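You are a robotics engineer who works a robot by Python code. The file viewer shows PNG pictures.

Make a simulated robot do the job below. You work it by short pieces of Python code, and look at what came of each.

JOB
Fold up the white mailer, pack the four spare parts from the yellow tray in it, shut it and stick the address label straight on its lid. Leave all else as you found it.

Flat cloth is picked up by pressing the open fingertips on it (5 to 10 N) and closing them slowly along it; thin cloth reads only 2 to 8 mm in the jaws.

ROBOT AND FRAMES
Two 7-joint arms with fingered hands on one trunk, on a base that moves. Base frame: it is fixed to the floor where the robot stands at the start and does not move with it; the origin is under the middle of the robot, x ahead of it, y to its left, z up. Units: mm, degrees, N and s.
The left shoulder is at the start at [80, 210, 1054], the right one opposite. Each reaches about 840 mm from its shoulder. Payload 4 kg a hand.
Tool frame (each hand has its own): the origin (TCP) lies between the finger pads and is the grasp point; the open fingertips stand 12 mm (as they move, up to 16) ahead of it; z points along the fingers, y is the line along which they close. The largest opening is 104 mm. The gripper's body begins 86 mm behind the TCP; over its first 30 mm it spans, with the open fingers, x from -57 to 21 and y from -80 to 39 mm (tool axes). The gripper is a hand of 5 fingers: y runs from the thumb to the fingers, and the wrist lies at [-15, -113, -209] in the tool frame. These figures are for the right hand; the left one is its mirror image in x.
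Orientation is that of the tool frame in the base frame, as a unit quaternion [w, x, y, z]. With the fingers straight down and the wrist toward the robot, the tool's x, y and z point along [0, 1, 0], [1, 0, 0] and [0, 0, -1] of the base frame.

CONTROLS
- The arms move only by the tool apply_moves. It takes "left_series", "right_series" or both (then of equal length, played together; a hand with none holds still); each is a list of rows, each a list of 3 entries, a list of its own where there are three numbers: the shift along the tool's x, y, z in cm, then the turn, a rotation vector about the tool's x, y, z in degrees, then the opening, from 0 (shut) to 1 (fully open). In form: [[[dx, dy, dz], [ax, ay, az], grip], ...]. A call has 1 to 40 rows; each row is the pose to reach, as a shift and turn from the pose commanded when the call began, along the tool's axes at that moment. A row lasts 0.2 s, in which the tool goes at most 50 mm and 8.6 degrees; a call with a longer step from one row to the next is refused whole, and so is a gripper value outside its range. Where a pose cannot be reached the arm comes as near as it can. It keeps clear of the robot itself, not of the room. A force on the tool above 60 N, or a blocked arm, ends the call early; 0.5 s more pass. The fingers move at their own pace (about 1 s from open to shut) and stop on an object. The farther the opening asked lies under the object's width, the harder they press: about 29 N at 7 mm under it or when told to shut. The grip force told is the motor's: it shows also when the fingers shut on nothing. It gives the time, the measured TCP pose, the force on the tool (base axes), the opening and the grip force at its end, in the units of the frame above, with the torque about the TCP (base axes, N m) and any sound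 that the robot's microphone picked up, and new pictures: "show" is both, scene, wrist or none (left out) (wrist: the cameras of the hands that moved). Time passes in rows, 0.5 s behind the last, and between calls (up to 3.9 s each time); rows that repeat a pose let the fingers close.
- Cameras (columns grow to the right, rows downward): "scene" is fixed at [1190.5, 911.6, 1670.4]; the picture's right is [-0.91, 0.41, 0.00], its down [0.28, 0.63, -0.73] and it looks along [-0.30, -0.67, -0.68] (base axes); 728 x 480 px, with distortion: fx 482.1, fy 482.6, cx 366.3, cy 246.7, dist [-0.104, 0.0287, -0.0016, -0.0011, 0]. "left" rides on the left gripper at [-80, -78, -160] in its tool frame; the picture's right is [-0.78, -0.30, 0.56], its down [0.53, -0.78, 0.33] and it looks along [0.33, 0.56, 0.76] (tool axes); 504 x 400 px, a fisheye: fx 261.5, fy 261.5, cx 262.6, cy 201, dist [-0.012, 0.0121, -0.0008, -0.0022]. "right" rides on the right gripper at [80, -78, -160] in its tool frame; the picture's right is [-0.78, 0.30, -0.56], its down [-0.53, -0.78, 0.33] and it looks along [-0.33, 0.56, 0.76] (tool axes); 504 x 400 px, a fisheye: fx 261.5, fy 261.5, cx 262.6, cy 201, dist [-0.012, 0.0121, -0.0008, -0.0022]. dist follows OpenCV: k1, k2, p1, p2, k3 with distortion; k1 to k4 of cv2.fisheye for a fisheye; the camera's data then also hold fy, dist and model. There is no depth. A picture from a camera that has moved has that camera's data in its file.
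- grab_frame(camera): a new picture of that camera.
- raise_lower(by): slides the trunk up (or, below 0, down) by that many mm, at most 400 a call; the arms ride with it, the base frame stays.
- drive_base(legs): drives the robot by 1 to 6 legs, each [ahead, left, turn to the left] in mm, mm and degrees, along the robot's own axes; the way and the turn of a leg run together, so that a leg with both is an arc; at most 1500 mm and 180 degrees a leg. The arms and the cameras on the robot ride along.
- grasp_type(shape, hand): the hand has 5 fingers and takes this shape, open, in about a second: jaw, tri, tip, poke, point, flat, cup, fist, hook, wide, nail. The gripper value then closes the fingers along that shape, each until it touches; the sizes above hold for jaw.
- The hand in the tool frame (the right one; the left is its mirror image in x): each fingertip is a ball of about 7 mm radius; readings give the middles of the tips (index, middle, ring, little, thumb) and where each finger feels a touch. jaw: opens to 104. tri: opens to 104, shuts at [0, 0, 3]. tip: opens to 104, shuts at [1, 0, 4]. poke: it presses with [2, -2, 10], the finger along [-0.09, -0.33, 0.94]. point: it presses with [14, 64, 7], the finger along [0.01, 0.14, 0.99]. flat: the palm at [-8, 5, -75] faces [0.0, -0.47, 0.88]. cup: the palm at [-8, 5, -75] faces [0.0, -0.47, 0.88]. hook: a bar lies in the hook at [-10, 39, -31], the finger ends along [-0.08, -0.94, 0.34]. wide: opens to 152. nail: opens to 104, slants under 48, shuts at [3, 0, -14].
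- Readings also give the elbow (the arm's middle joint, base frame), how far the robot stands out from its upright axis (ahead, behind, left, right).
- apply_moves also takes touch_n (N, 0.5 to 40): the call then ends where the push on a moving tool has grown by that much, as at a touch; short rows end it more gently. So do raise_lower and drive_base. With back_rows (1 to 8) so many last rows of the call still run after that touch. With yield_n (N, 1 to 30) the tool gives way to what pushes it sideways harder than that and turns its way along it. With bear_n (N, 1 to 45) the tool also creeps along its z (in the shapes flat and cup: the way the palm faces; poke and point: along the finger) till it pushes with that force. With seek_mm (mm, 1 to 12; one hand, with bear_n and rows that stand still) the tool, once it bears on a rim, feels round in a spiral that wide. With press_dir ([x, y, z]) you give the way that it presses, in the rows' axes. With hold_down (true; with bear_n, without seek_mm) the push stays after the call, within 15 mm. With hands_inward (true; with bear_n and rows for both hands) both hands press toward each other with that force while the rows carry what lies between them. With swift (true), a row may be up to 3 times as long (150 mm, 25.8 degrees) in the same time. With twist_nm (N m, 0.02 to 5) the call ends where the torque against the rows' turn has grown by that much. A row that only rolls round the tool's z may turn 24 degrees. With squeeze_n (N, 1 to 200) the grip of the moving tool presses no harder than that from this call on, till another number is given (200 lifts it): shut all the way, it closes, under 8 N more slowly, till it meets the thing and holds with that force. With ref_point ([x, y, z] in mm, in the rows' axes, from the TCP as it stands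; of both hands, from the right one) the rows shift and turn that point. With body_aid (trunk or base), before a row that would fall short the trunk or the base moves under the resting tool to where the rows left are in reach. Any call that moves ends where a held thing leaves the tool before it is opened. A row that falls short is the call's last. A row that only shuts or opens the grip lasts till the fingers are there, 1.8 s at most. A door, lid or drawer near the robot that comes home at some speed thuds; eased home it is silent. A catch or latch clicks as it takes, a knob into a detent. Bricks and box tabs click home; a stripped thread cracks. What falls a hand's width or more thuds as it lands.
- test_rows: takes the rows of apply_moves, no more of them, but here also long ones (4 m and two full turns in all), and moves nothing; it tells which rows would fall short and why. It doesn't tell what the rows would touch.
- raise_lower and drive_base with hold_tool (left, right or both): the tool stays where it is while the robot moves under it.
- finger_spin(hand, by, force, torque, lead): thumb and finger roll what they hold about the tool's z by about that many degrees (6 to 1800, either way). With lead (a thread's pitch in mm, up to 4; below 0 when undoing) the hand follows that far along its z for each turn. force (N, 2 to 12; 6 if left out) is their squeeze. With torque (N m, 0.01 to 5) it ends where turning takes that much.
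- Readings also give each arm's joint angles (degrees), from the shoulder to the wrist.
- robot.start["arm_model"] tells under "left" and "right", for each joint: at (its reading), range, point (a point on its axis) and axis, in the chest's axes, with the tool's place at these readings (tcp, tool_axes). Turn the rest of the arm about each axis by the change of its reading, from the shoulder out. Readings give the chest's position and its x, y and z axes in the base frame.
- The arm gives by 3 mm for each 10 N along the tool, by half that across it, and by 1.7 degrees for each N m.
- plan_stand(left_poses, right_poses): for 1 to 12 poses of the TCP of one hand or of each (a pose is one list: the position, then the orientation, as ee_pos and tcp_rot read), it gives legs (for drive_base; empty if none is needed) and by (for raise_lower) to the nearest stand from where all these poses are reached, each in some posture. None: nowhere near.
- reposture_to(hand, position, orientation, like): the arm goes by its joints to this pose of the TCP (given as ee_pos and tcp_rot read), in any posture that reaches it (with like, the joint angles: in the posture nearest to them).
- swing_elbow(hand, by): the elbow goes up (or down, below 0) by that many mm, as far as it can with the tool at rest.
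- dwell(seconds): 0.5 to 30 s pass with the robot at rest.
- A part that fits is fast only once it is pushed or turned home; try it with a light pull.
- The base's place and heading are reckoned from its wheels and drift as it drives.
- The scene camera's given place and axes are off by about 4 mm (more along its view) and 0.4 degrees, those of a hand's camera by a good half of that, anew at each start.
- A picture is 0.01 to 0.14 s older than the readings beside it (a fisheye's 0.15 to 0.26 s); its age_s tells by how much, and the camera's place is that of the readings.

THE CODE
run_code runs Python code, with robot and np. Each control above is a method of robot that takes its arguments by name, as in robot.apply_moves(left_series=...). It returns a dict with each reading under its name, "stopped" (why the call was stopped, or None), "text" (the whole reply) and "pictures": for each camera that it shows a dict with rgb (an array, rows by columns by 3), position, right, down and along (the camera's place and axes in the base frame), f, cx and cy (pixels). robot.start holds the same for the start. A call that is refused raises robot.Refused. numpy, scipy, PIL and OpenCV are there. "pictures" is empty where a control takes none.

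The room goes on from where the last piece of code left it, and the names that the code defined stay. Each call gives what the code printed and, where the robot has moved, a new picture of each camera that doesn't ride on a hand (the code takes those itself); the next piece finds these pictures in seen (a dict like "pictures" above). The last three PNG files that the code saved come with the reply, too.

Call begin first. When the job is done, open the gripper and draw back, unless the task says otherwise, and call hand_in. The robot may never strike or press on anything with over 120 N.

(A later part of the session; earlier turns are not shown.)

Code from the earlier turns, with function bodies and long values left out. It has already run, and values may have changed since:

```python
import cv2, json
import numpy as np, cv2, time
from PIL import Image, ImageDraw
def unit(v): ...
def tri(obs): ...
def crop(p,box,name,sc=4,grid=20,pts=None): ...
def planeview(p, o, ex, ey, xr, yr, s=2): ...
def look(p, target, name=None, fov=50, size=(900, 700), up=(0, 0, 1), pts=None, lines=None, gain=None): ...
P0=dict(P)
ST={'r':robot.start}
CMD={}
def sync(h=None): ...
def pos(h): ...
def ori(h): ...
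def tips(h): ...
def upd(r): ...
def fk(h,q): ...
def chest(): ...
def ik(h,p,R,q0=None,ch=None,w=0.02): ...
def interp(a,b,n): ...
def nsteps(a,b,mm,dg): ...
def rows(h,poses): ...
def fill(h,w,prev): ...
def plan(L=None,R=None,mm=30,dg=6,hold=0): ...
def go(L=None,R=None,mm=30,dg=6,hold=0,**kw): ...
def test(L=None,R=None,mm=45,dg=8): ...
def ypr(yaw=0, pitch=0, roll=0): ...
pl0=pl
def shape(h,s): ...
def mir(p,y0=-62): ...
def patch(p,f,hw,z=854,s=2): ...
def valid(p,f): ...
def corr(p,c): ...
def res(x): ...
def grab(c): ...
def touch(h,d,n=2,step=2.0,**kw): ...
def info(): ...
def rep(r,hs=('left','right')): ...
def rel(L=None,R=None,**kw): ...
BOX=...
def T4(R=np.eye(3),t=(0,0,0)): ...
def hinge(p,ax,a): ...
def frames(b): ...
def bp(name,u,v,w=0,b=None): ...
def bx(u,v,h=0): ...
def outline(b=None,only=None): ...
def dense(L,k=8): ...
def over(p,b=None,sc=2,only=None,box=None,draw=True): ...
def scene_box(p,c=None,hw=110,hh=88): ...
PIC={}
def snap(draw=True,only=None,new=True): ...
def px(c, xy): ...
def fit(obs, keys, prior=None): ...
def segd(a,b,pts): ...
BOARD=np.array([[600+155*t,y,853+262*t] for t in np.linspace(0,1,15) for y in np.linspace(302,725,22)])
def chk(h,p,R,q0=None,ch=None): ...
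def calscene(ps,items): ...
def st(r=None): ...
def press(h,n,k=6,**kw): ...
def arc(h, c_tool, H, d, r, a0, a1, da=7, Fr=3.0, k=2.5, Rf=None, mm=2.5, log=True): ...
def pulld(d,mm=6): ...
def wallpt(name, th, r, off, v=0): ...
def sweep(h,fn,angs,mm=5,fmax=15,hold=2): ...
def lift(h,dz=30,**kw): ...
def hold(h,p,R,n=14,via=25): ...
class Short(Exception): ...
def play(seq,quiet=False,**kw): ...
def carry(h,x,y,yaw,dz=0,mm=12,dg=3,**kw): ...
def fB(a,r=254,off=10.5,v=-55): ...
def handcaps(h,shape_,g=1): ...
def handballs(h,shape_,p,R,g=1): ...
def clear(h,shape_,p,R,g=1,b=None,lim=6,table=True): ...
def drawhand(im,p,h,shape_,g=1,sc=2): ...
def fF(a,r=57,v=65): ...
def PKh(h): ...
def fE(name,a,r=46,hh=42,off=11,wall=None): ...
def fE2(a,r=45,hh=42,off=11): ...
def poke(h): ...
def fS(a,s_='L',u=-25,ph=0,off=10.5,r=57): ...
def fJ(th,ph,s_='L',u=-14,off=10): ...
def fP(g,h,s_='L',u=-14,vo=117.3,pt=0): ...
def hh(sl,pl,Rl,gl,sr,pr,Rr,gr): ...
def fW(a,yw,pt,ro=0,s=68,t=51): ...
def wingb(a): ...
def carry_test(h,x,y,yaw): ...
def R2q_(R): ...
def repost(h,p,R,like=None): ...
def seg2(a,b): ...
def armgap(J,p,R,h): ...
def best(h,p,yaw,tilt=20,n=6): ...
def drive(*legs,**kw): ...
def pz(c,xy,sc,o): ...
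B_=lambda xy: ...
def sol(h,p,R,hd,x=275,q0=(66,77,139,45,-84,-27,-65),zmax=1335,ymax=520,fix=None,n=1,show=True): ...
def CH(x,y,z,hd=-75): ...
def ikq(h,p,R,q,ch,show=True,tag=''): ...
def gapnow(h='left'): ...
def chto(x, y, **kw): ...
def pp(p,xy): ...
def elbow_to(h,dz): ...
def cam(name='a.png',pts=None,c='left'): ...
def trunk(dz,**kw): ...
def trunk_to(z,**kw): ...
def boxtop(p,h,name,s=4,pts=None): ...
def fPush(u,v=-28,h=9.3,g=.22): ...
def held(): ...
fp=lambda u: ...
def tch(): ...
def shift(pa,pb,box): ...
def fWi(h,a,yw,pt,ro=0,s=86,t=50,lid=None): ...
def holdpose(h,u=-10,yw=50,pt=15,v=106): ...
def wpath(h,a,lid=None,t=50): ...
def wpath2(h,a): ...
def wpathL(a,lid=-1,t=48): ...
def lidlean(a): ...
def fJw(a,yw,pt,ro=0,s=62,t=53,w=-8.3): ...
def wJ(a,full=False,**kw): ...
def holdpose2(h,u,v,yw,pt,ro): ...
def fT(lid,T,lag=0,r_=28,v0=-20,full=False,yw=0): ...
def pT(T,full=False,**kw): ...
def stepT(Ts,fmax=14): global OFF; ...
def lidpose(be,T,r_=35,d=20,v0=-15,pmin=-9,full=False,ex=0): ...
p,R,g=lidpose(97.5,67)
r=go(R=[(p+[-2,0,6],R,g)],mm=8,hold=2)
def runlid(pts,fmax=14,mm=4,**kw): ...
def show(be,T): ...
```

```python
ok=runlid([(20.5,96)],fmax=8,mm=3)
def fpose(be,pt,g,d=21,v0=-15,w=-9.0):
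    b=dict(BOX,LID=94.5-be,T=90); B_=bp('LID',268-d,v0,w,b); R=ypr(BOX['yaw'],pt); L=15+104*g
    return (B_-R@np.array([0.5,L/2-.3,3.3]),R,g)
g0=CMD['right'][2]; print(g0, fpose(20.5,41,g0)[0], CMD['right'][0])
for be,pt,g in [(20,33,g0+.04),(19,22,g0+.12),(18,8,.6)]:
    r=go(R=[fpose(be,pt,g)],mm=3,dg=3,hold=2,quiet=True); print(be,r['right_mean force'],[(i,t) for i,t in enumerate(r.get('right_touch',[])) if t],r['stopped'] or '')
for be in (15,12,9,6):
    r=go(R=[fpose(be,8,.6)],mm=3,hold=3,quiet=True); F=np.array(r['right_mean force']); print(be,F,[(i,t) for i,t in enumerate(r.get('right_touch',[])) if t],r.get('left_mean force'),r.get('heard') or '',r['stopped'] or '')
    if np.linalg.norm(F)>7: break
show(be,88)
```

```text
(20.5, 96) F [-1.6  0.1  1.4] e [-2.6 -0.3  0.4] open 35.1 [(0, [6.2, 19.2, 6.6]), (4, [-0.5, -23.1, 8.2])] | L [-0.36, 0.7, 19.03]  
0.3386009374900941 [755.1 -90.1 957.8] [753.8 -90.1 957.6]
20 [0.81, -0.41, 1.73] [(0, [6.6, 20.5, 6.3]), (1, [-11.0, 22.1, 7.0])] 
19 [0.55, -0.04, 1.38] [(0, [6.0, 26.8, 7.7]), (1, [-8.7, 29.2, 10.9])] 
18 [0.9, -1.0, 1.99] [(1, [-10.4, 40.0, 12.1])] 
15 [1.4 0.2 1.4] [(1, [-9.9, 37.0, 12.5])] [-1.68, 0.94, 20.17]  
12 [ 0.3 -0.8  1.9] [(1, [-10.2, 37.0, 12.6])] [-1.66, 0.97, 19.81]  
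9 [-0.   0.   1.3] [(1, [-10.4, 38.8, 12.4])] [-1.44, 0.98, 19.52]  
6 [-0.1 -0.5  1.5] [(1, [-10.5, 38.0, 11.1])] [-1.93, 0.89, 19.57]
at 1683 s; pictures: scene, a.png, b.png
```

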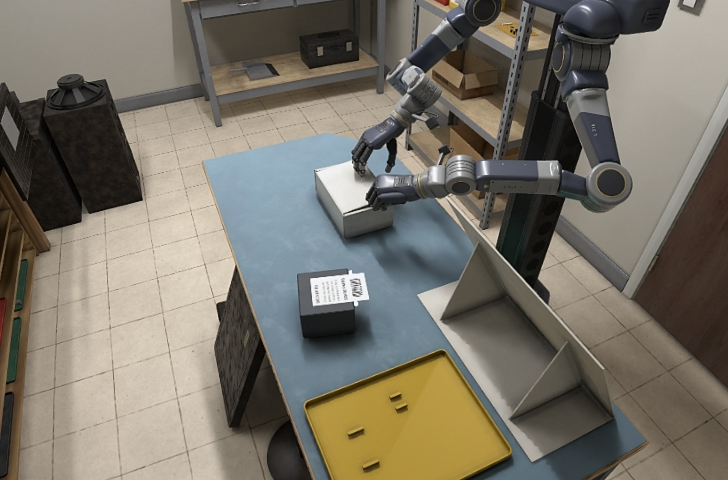

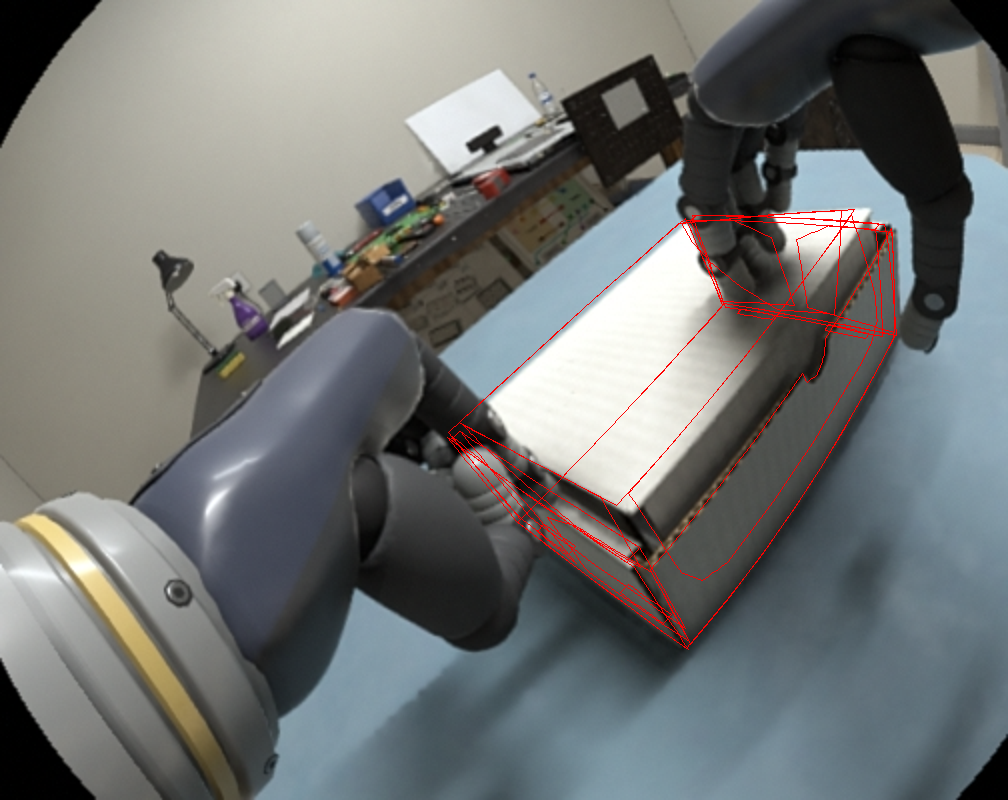

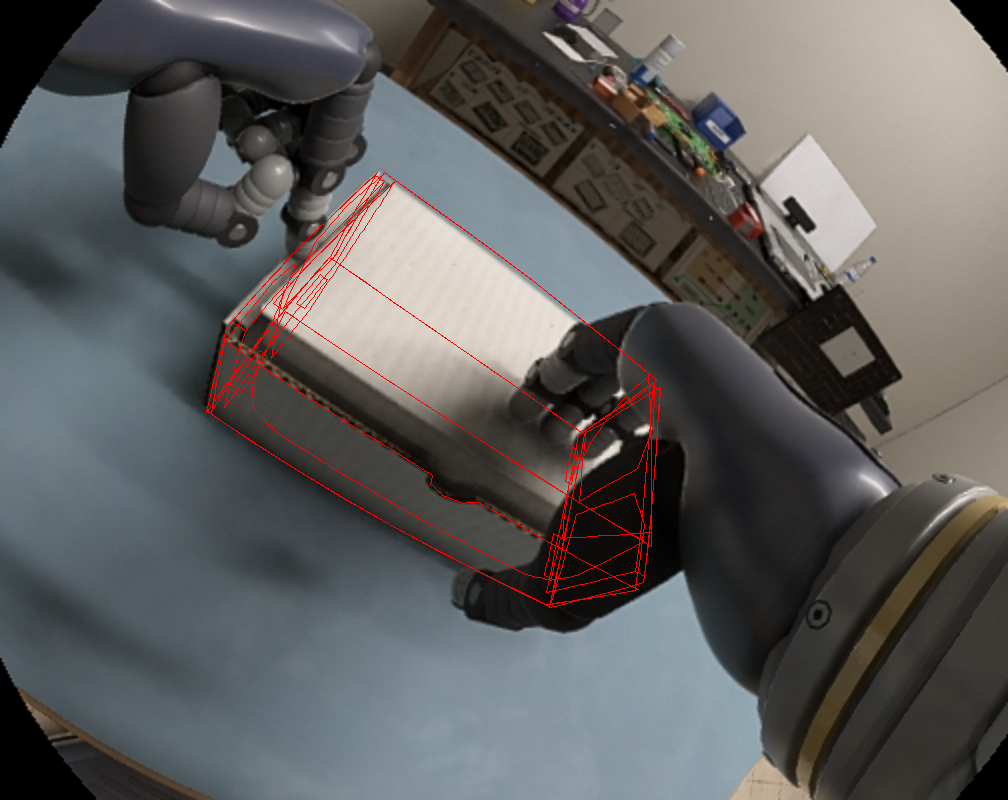

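```python
sync('left')
r=go(L=[(CMD['left'][0]+[0,6,22],)],mm=8,quiet=True)
r=go(L=[(CMD['left'][0]+[-15,30,10],)],mm=12,quiet=True)
for be in (4,2,1,0,-1,-2,-3):
    r=go(R=[fpose(be,8,.6)],mm=2,hold=3,quiet=True); F=np.array(r['right_mean force']); print(be,F,'tip z',tips('right')[1].round(1),r.get('heard') or '',r['stopped'] or '')
    if np.linalg.norm(F)>7: break
show(be,85)
```

```text
4 [-0.   0.2  1.3] tip z [ 767.5 -100.1  940.1]  
2 [ 0.2 -0.1  0.5] tip z [ 764.8 -100.3  938.8]  
1 [-0.  -0.3  1.5] tip z [765.8 -98.6 936.7]  
0 [ 0.5 -0.   0.5] tip z [764.9 -99.8 934.9]  
-1 [-0.   0.2  0.9] tip z [ 766.8 -100.3  931.1]  
-2 [ 0.5 -0.4  1.8] tip z [ 766.3 -101.6  930.7]  
-3 [0.3 0.  6.1] tip z [ 766.5 -101.7  931.3]
at 1693 s; pictures: scene, a.png, b.png
```

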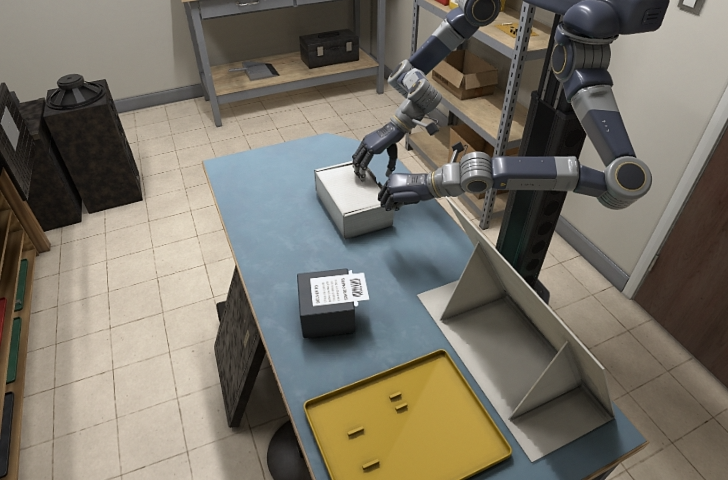

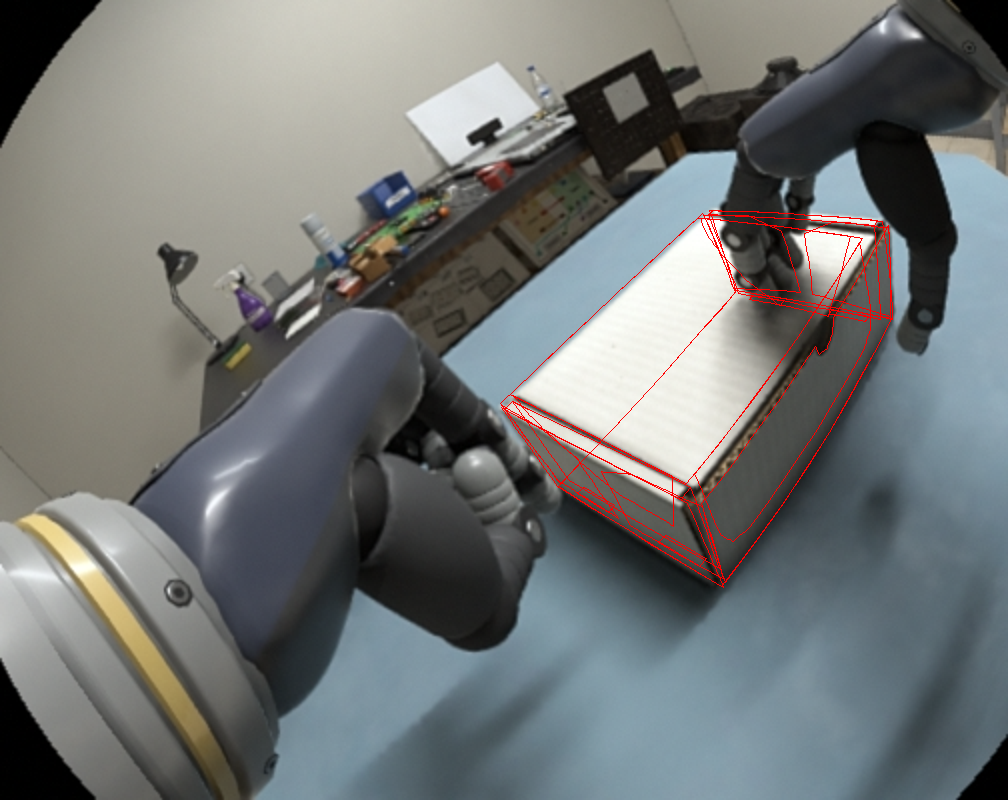

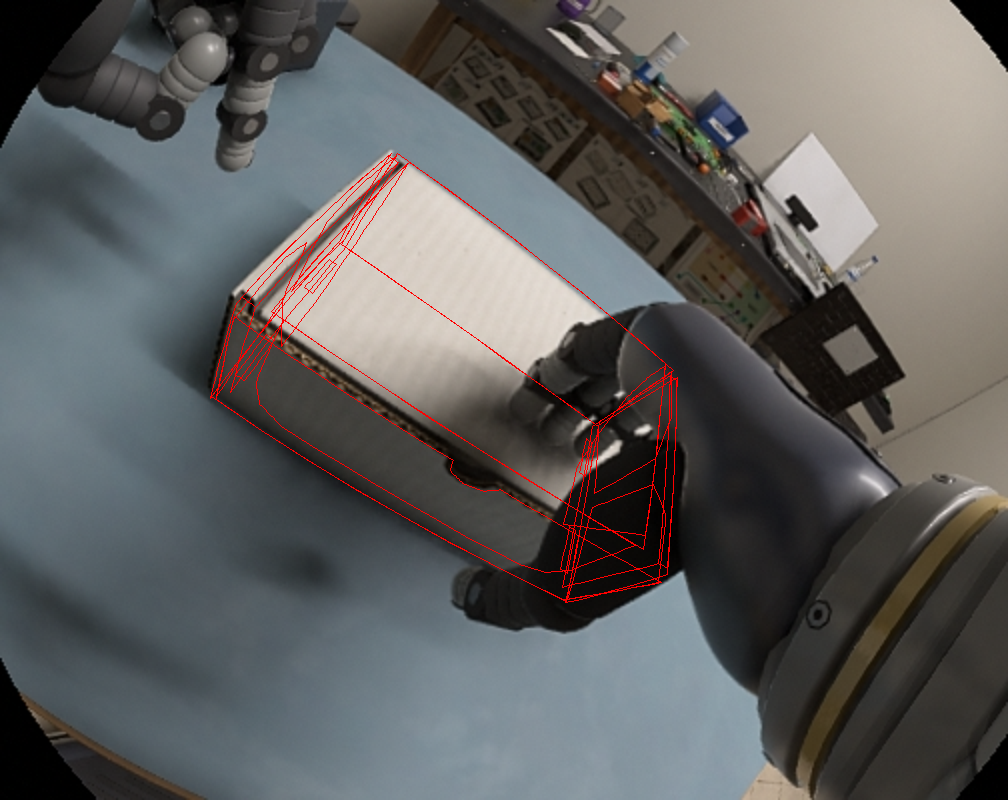

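```python
r=upd(robot.dwell(seconds=5)); print(r['right_mean force'])
p,R,g=CMD['right']
for dz in (3,6,9,14,22):
    r=go(R=[(p+[0,0,dz],R,g)],mm=2,hold=3,quiet=True); print(dz,r['right_mean force'],r.get('right_touch'))
r=go(R=[((735,-200,1010),ypr(10,20),.6)],mm=12,hold=2)
r=upd(robot.dwell(seconds=3))
BOX.update(LID=94.5,T=85); snap()
```

```text
[-0.09, -0.02, 6.06]
3 [0.13, 0.22, 2.5] [None, [-7.2, 38.2, 10.9], None, None, None]
6 [-0.09, 0.19, 0.05] None
9 [-0.03, 0.24, -0.19] None
14 [0.08, 0.03, -0.02] None
22 [0.08, -0.03, -0.25] None
t=1707.4 R p=[734.7, -199.8, 1011.0] F=[-0.03, -0.46, -0.29]m open=63.7 gf=0.0
at 1710 s; pictures: scene, a.png, b.png, c.png
```

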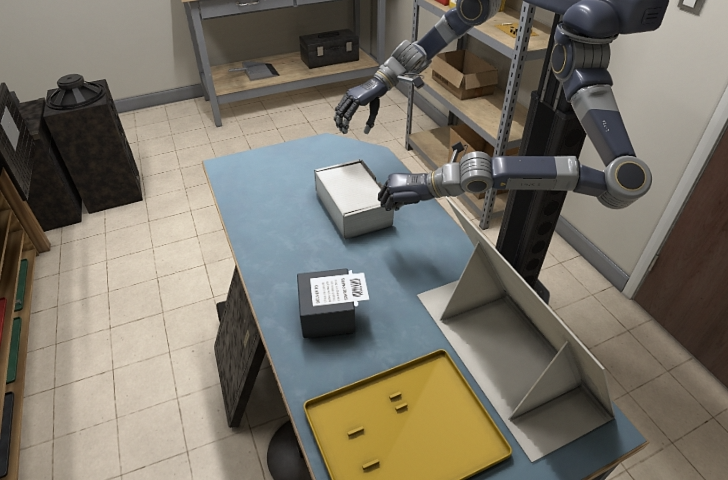

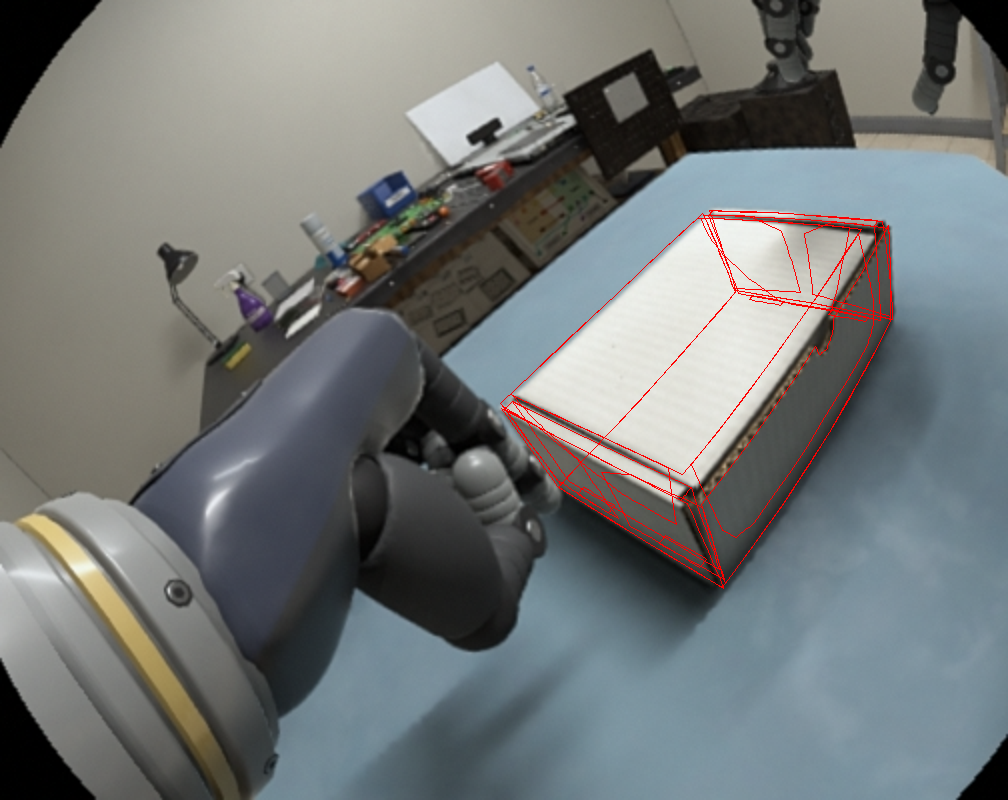

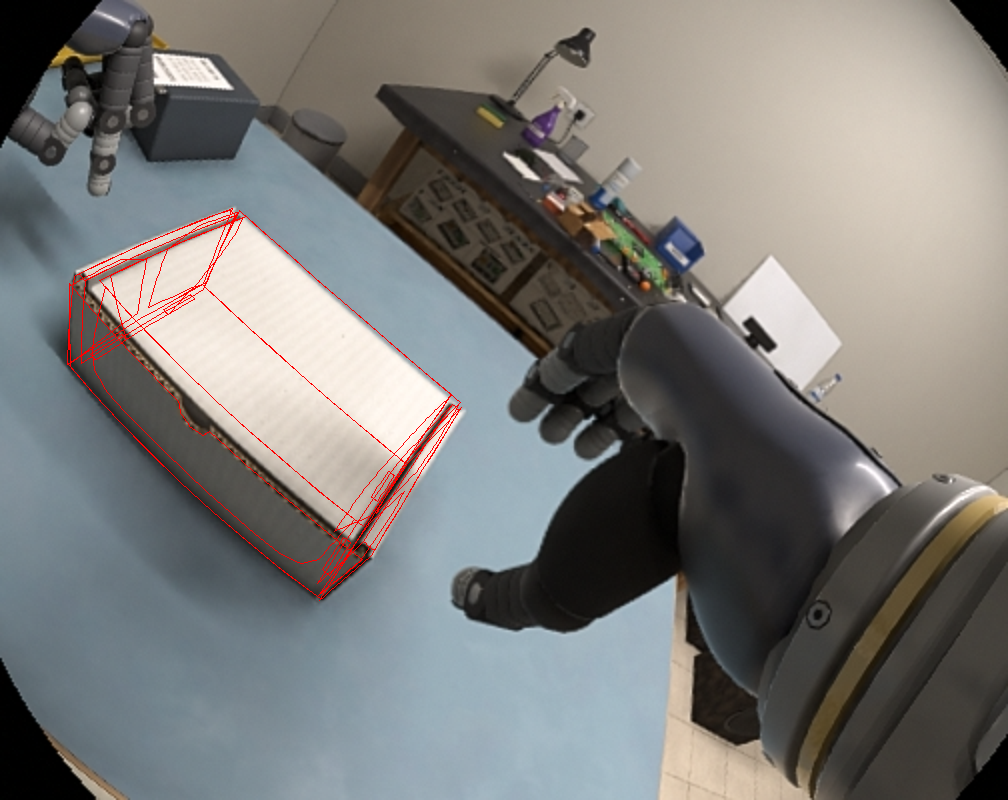

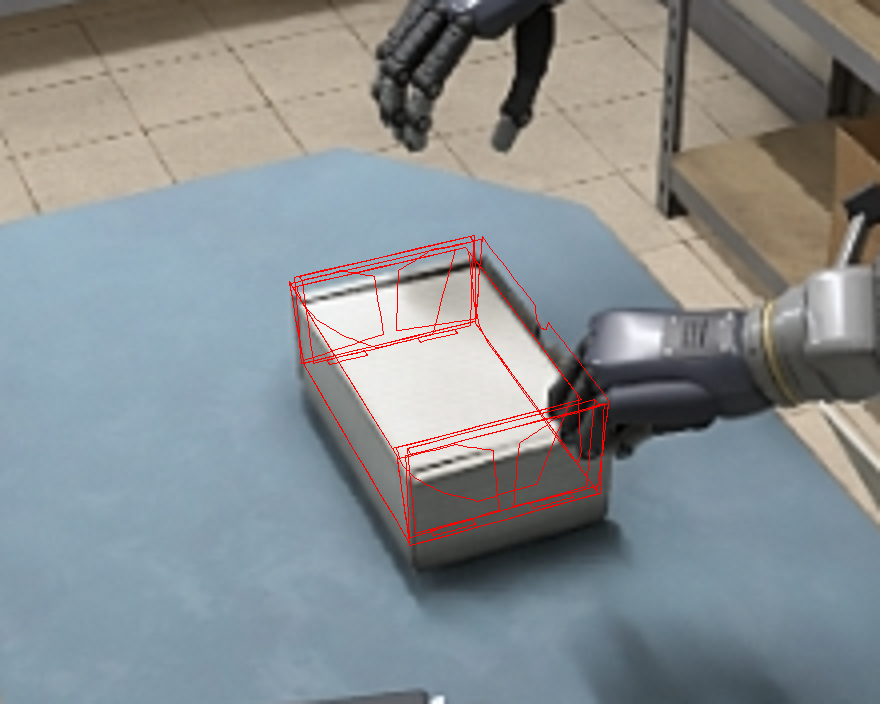

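```python
def ispic(o): return isinstance(o,dict) and 'rgb' in o
tgt=np.array([680,500,985.]); found=[]
def scan(name,o,dep=0):
    if ispic(o):
        c=np.array(o['position']); d=unit(tgt-c); found.append((name,c.round(),round(float(np.degrees(np.arccos(d@np.array(o['along']))))),round(float(np.linalg.norm(tgt-c)))))
    elif dep<2 and isinstance(o,dict):
        for k,v in list(o.items())[:40]: scan(name+'[%r]'%(k,),v,dep+1)
    elif dep<2 and isinstance(o,(list,tuple)):
        for i,v in enumerate(o[:40]): scan(name+'[%d]'%i,v,dep+1)
for k,v in list(globals().items()):
    if not k.startswith('_') and k not in('found',): scan(k,v)
for f_ in found:
    if f_[1][0]<620 and f_[2]<55: print(f_)
print(type(BOARD), np.shape(BOARD)); import os; print(os.listdir('.'))
```

```text
("P0['left']", array([ 404.,  254., 1288.]), 13, 478)
('pl0', array([ 373.,   49., 1227.]), 30, 597)
<class 'numpy.ndarray'> (330, 3)
['now.json', '.link', 'lib3.py', '.new', 'a.png', 'lib4.py', '.mark', 'c.png', 'scene.png', '.shown', 'lib.py', 'lib2.py', 'printed.txt', 'left.png', 'pics', 'b.png', 'right.png']
at 1710 s; pictures: none, as the robot has not moved
```

```python
look(P0['left'],np.array([680,500,985.]),'a.png',fov=62,size=(1200,900))
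look(pl0,np.array([680,500,985.]),'b.png',fov=45,size=(1200,900))
print(os.listdir('pics')[:10],len(os.listdir('pics')))
```

```text
['147_right.json', '001_scene.png', '1230_left.png', '558_scene.png', '266_left.png', '573_right.png', '714_right.json', '336_scene.png', '493_left.png', '1424_scene.json'] 1148
at 1710 s; pictures: a.png, b.png
```

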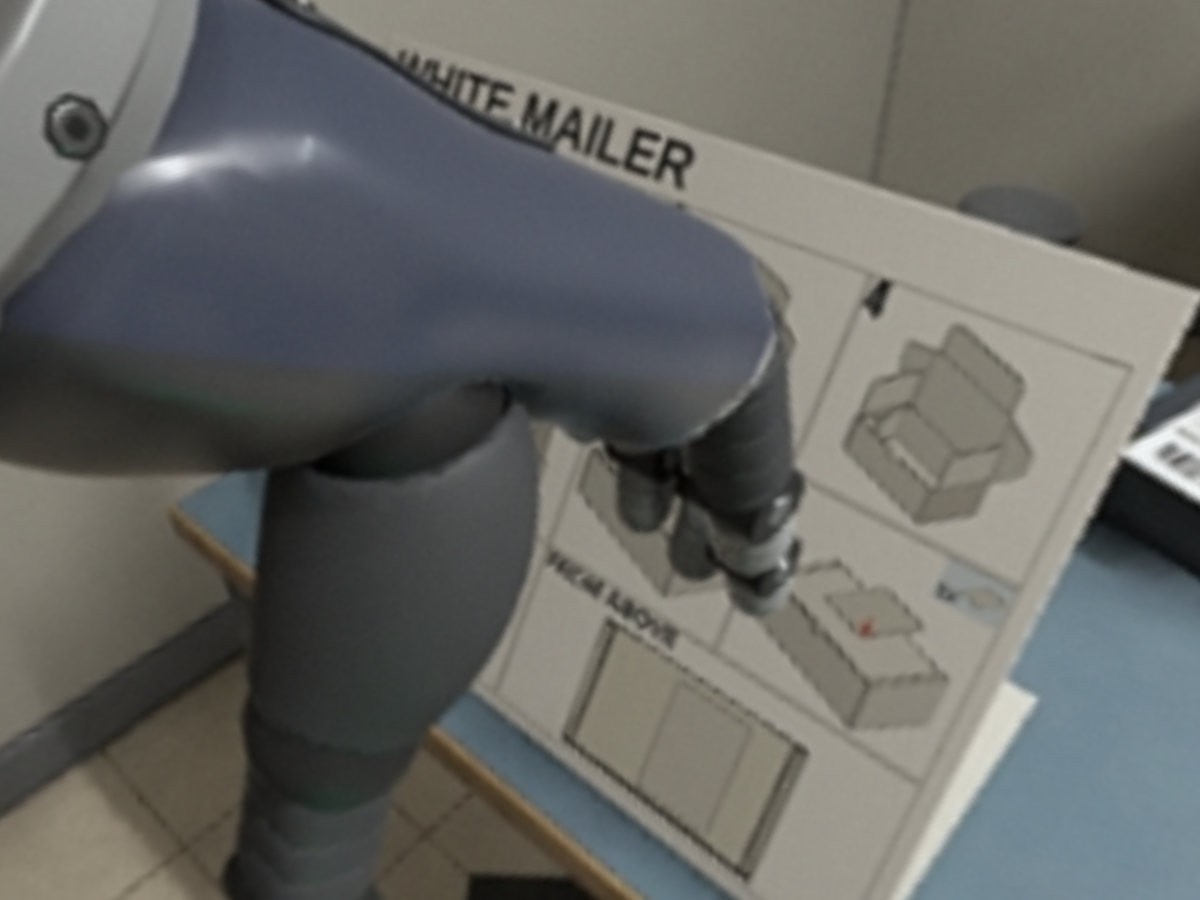

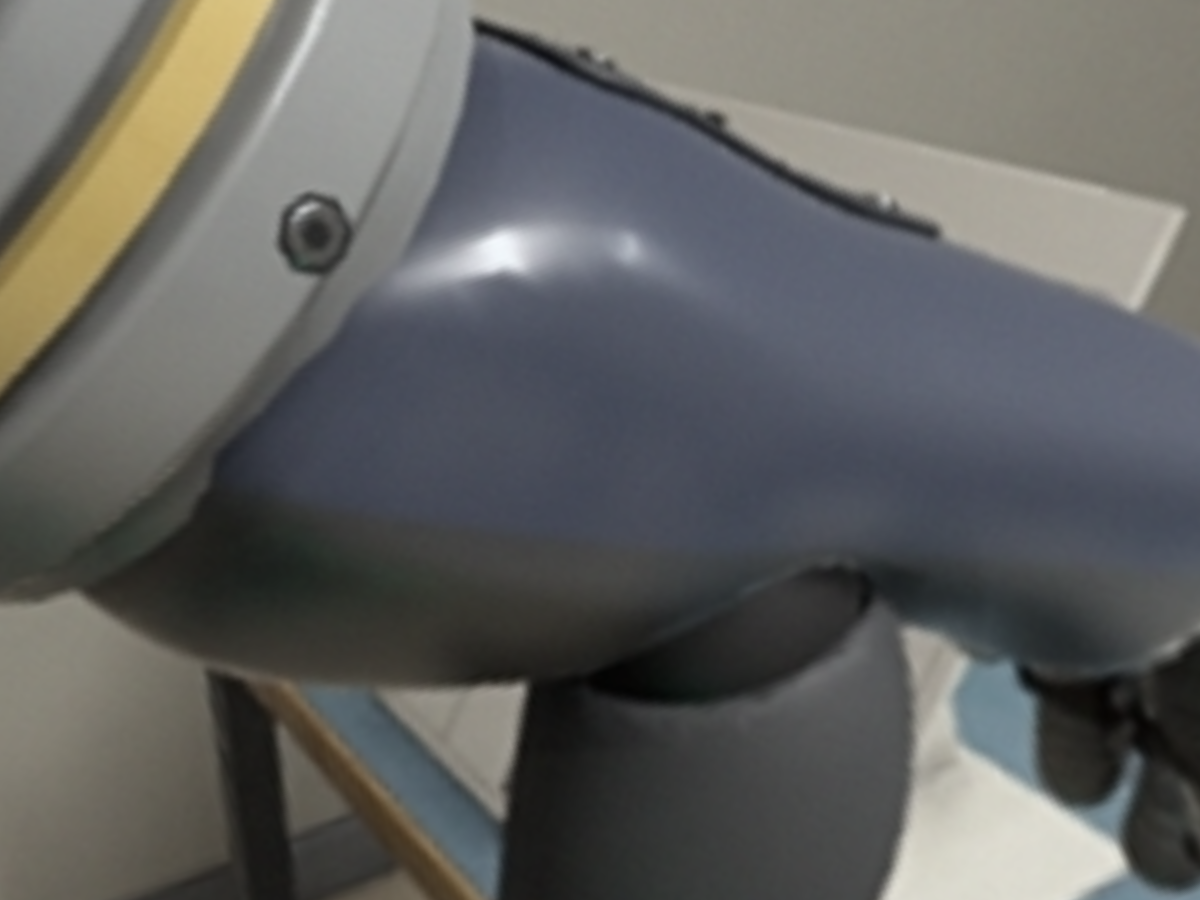

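```python
im=np.array(Image.open('a.png').convert('RGB'))
src=np.float32([[610,620],[808,750],[748,878],[563,738]]); dst=np.float32([[100,100],[100+215*4,100],[100+215*4,100+138*4],[100,100+138*4]])
Hm=cv2.getPerspectiveTransform(src,dst); w_=cv2.warpPerspective(im,Hm,(1060,760),flags=cv2.INTER_CUBIC).astype(float); w_=np.clip((w_-90)*2.6,0,255).astype(np.uint8); Image.fromarray(w_).save('c.png')
print((cv2.perspectiveTransform(np.float32([[[681,682],[755,730],[708,838],[640,785]]]),Hm)[0]-100)/4-[107.5,69])
q=ST['r']['left_joint angles']; ch=chest()
r=go(L=[((770,80,1040),ypr(-10,15))],mm=20,quiet=True); shape('left','jaw')
for p,R in [((900,250,1100),ypr(20,10)),((870,230,1080),ypr(35,10)),((850,200,1060),ypr(45,15))]: ikq('left',p,R,q,ch)
```

```text
[[-18.6 -55.8]
 [ 60.2 -56.9]
 [ 61.6  60.8]
 [-16.1  59.1]]
 [ 900  250 1100] q [ 54.  86. -82.  81.  48. -67.  55.] err 0.0 0.0 elbow [ 506.  377. 1248.] gap 97
 [ 870  230 1080] q [ 49.  82. -82.  87.  36. -84.  74.] err 0.0 0.0 elbow [ 523.  361. 1225.] gap 101
 [ 850  200 1060] q [ 42.  75. -82.  90.  22. -98.  86.] err 0.0 0.0 elbow [ 543.  331. 1188.] gap 127
at 1714 s; pictures: scene, c.png
```

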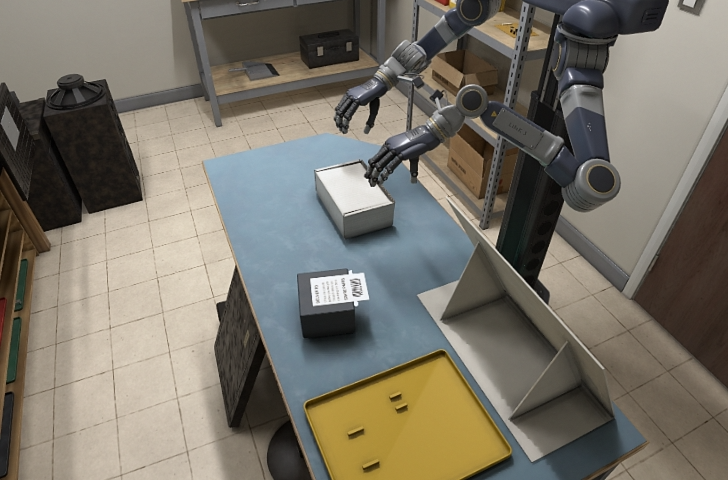

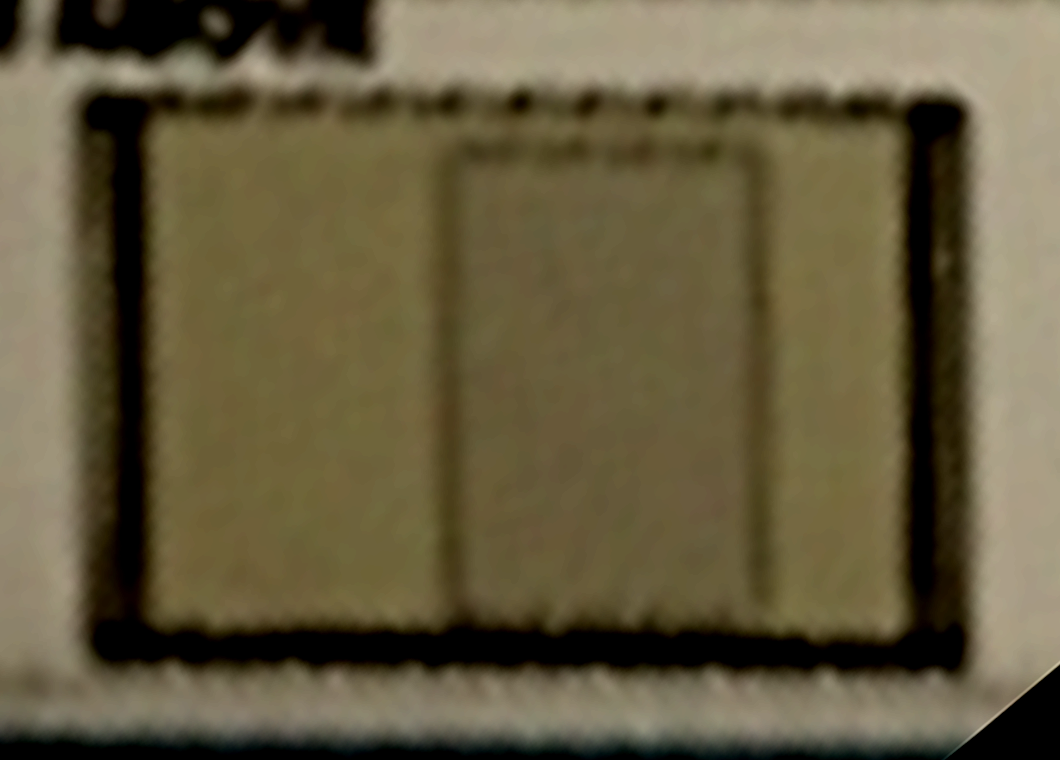

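```python
import glob
fs=sorted(glob.glob('pics/*.json')); print(json.load(open(fs[0])).keys())
tg=np.array([640,395,915.]); nrm=unit(np.array([-262,0,155.])); out=[]
for f_ in fs:
    if 'scene' in f_: continue
    j=json.load(open(f_)); 
    if 'position' not in j: continue
    c=np.array(j['position']); d=tg-c; dist=np.linalg.norm(d); a=np.degrees(np.arccos(unit(d)@np.array(j['along']))); inc=np.degrees(np.arccos(-unit(d)@nrm))
    if a<50 and inc<60: out.append((round(dist/np.cos(np.radians(inc))**.5),f_,round(a),round(inc),round(float(unit(d)@np.array(j['right'])),2)))
for o in sorted(out)[:12]: print(o)
```

```text
dict_keys(['position', 'right', 'down', 'along', 'f', 'cx', 'cy', 'fy', 'dist', 'model', 'age_s'])
(358, 'pics/010_left.json', 47, 15, 0.64)
(367, 'pics/015_left.json', 31, 14, 0.48)
(389, 'pics/013_left.json', 41, 20, 0.66)
(500, 'pics/839_left.json', 48, 46, 0.11)
(500, 'pics/846_left.json', 48, 46, 0.11)
(503, 'pics/000_left.json', 4, 32, 0.06)
(503, 'pics/003_left.json', 4, 32, 0.06)
(631, 'pics/018_left.json', 21, 44, -0.25)
(633, 'pics/852_left.json', 17, 48, 0.24)
at 1714 s; pictures: none, as the robot has not moved
```

```python
def loadpic(n):
    j=json.load(open('pics/%s.json'%n)); j['rgb']=np.array(Image.open('pics/%s.png'%n).convert('RGB')); return j
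upv=unit(np.array([155,0,262.]))
for n,nm in (('015_left','a.png'),('010_left','b.png')):
    P_=loadpic(n); img=planeview(P_,np.array([681.5,506,984.]),np.array([0,-1,0.]),-upv,(-230,230),(-165,165),2.6); Image.fromarray(img).save(nm)
```

```text
at 1714 s; pictures: a.png, b.png
```

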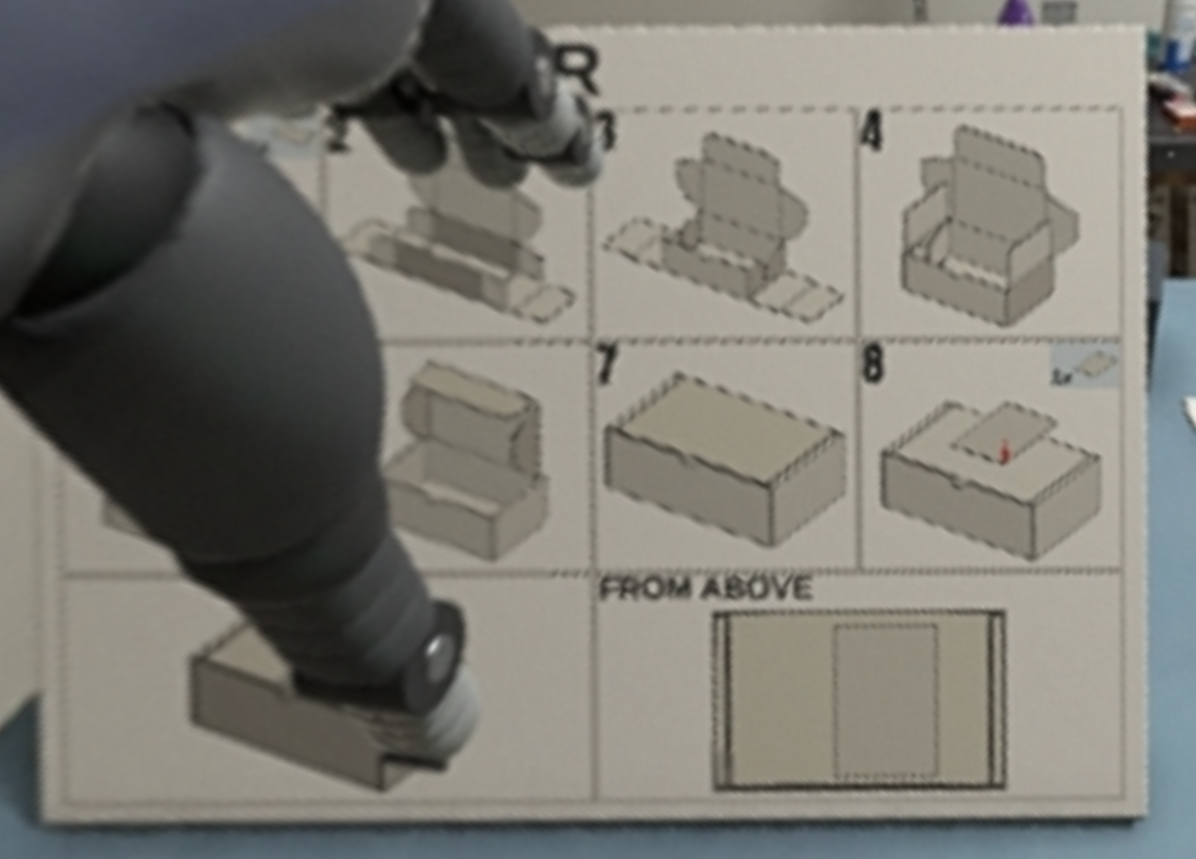

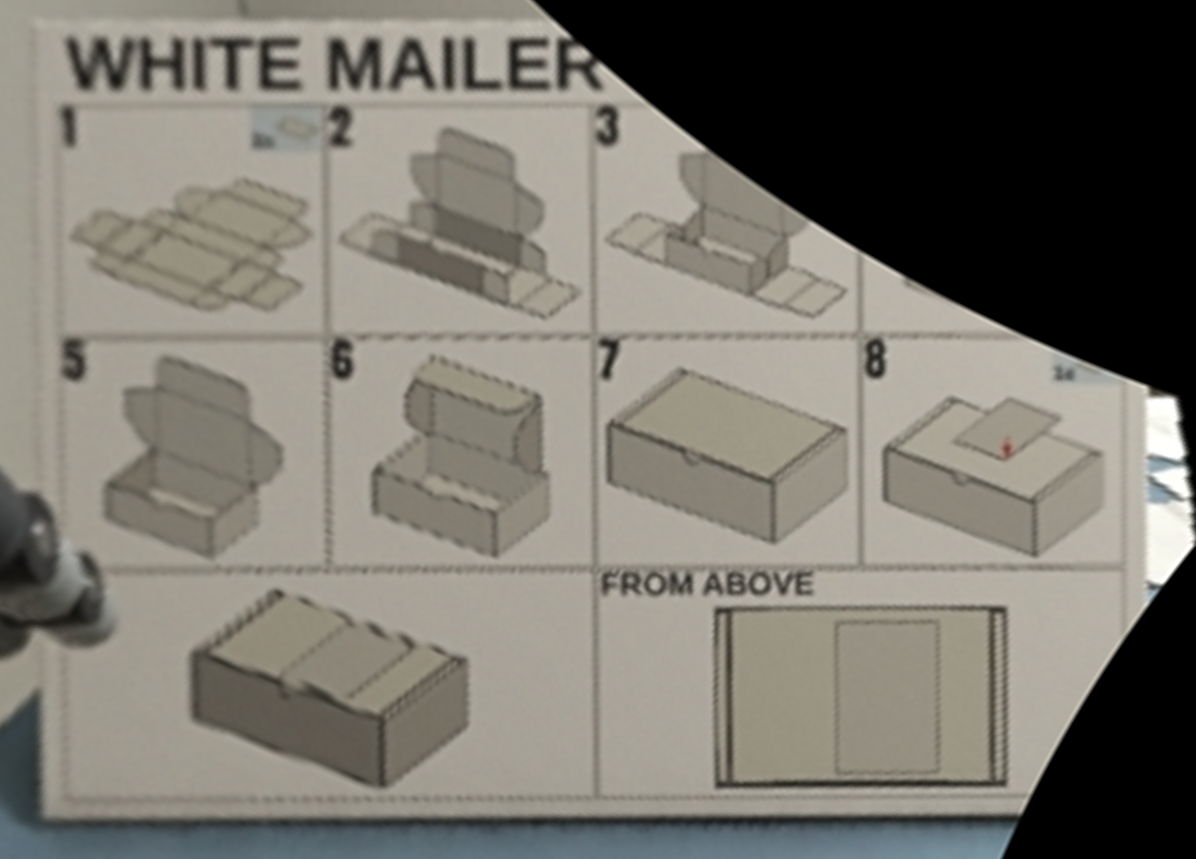

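```python
r=go(R=[((700,-260,1080),ypr(5,20),1)],mm=20,quiet=True)
r=trunk_to(1320,hold_tool='both'); r=elbow_to('left',90); gapnow('left')
V=[((870,250,1130),ypr(10,5)),((930,330,1085),ypr(15,-5)),((850,200,1075),ypr(40,15))]
q=ST['r']['left_joint angles']; ch=chest()
for p,R in V: q=ikq('left',p,R,q,ch); print('   cam',(np.array(p)+R@[-80,-78,-160]).round())
t=test(L=[((800,150,1130),ypr(0,10))]+V)
```

```text
left TCP [ 768.9   79.2 1037. ] q [  62.   68. -102.  113.   21.  -56.   61.] elbow [ 459.  382. 1211.] gap 163 chest [ 245.  -74. 1320.]
 [ 870  250 1130] q [ 60.  83. -81.  84.  56. -65.  40.] err 0.0 0.0 elbow [ 481.  391. 1281.] gap 121
   cam [ 794.  155. 1283.]
 [ 930  330 1085] q [ 46.  83. -77.  46.  66. -64.  19.] err 0.0 0.0 elbow [ 536.  349. 1277.] gap 122
   cam [ 889.  236. 1251.]
 [ 850  200 1075] q [ 46.  69. -85.  92.  17. -91.  84.] err 0.0 0.0 elbow [ 525.  337. 1211.] gap 127
   cam [ 812.   64. 1209.]
every row is in reach
left fingertips at the last pose, as now bent (base frame): [[897.0, 231.0, 1088.0], [889.0, 246.0, 1088.0], [878.0, 259.0, 1092.0], [861.0, 263.0, 1108.0], [807.0, 163.0, 1060.0]]
at 1718 s; pictures: scene
```

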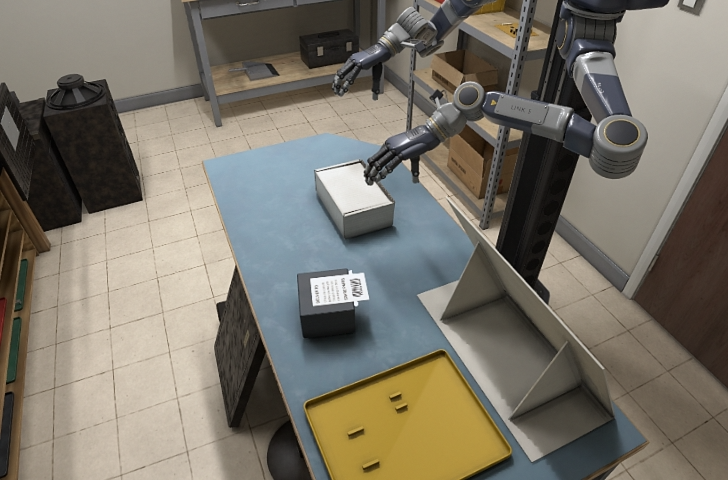

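```python
PL=[]
r=go(L=[((800,150,1130),ypr(0,10),.1)],mm=25,quiet=True)
for p,R in [((930,330,1085),ypr(15,-5)),((945,345,1015),ypr(15,3)),((880,290,1030),ypr(35,20))]:
    q=ikq('left',p,R,ST['r']['left_joint angles'],chest())
    r=go(L=[(p,R,.1)],mm=20,hold=3,quiet=True); gapnow('left'); PL.append(grab('left'))
for P_,nm in zip(PL,'abc'): look(P_,np.array([950,265,950.]),nm+'.png',fov=50,size=(1000,800),up=(1,0,0.3))
```

```text
[ 930  330 1085] q [ 46.  83. -78.  46.  66. -63.  19.] err 0.0 0.0 elbow [ 536.  349. 1279.] gap 122
left TCP [ 930.2  331.2 1086.4] q [ 47.  85. -82.  48.  70. -62.  20.] elbow [ 534.  355. 1292.] gap 124 chest [ 246.  -73. 1320.]
 [ 945  345 1015] q [ 49.  76. -86.  47.  62. -46.  23.] err 0.0 0.0 elbow [ 523.  354. 1247.] gap 64
left TCP [ 946.   344.  1016.9] q [ 49.  77. -86.  48.  64. -46.  23.] elbow [ 524.  357. 1250.] gap 68 chest [ 247.  -72. 1317.]
 [ 880  290 1030] q [ 58.  63. -87.  85.   8. -68.  75.] err 0.0 0.0 elbow [ 472.  362. 1179.] gap 21
left TCP [ 879.9  291.1 1029.7] q [ 58.  70. -96.  85.  14. -67.  84.] elbow [ 480.  377. 1221.] gap 21 chest [ 245.  -71. 1319.]
at 1726 s; pictures: scene, a.png, b.png, c.png
```

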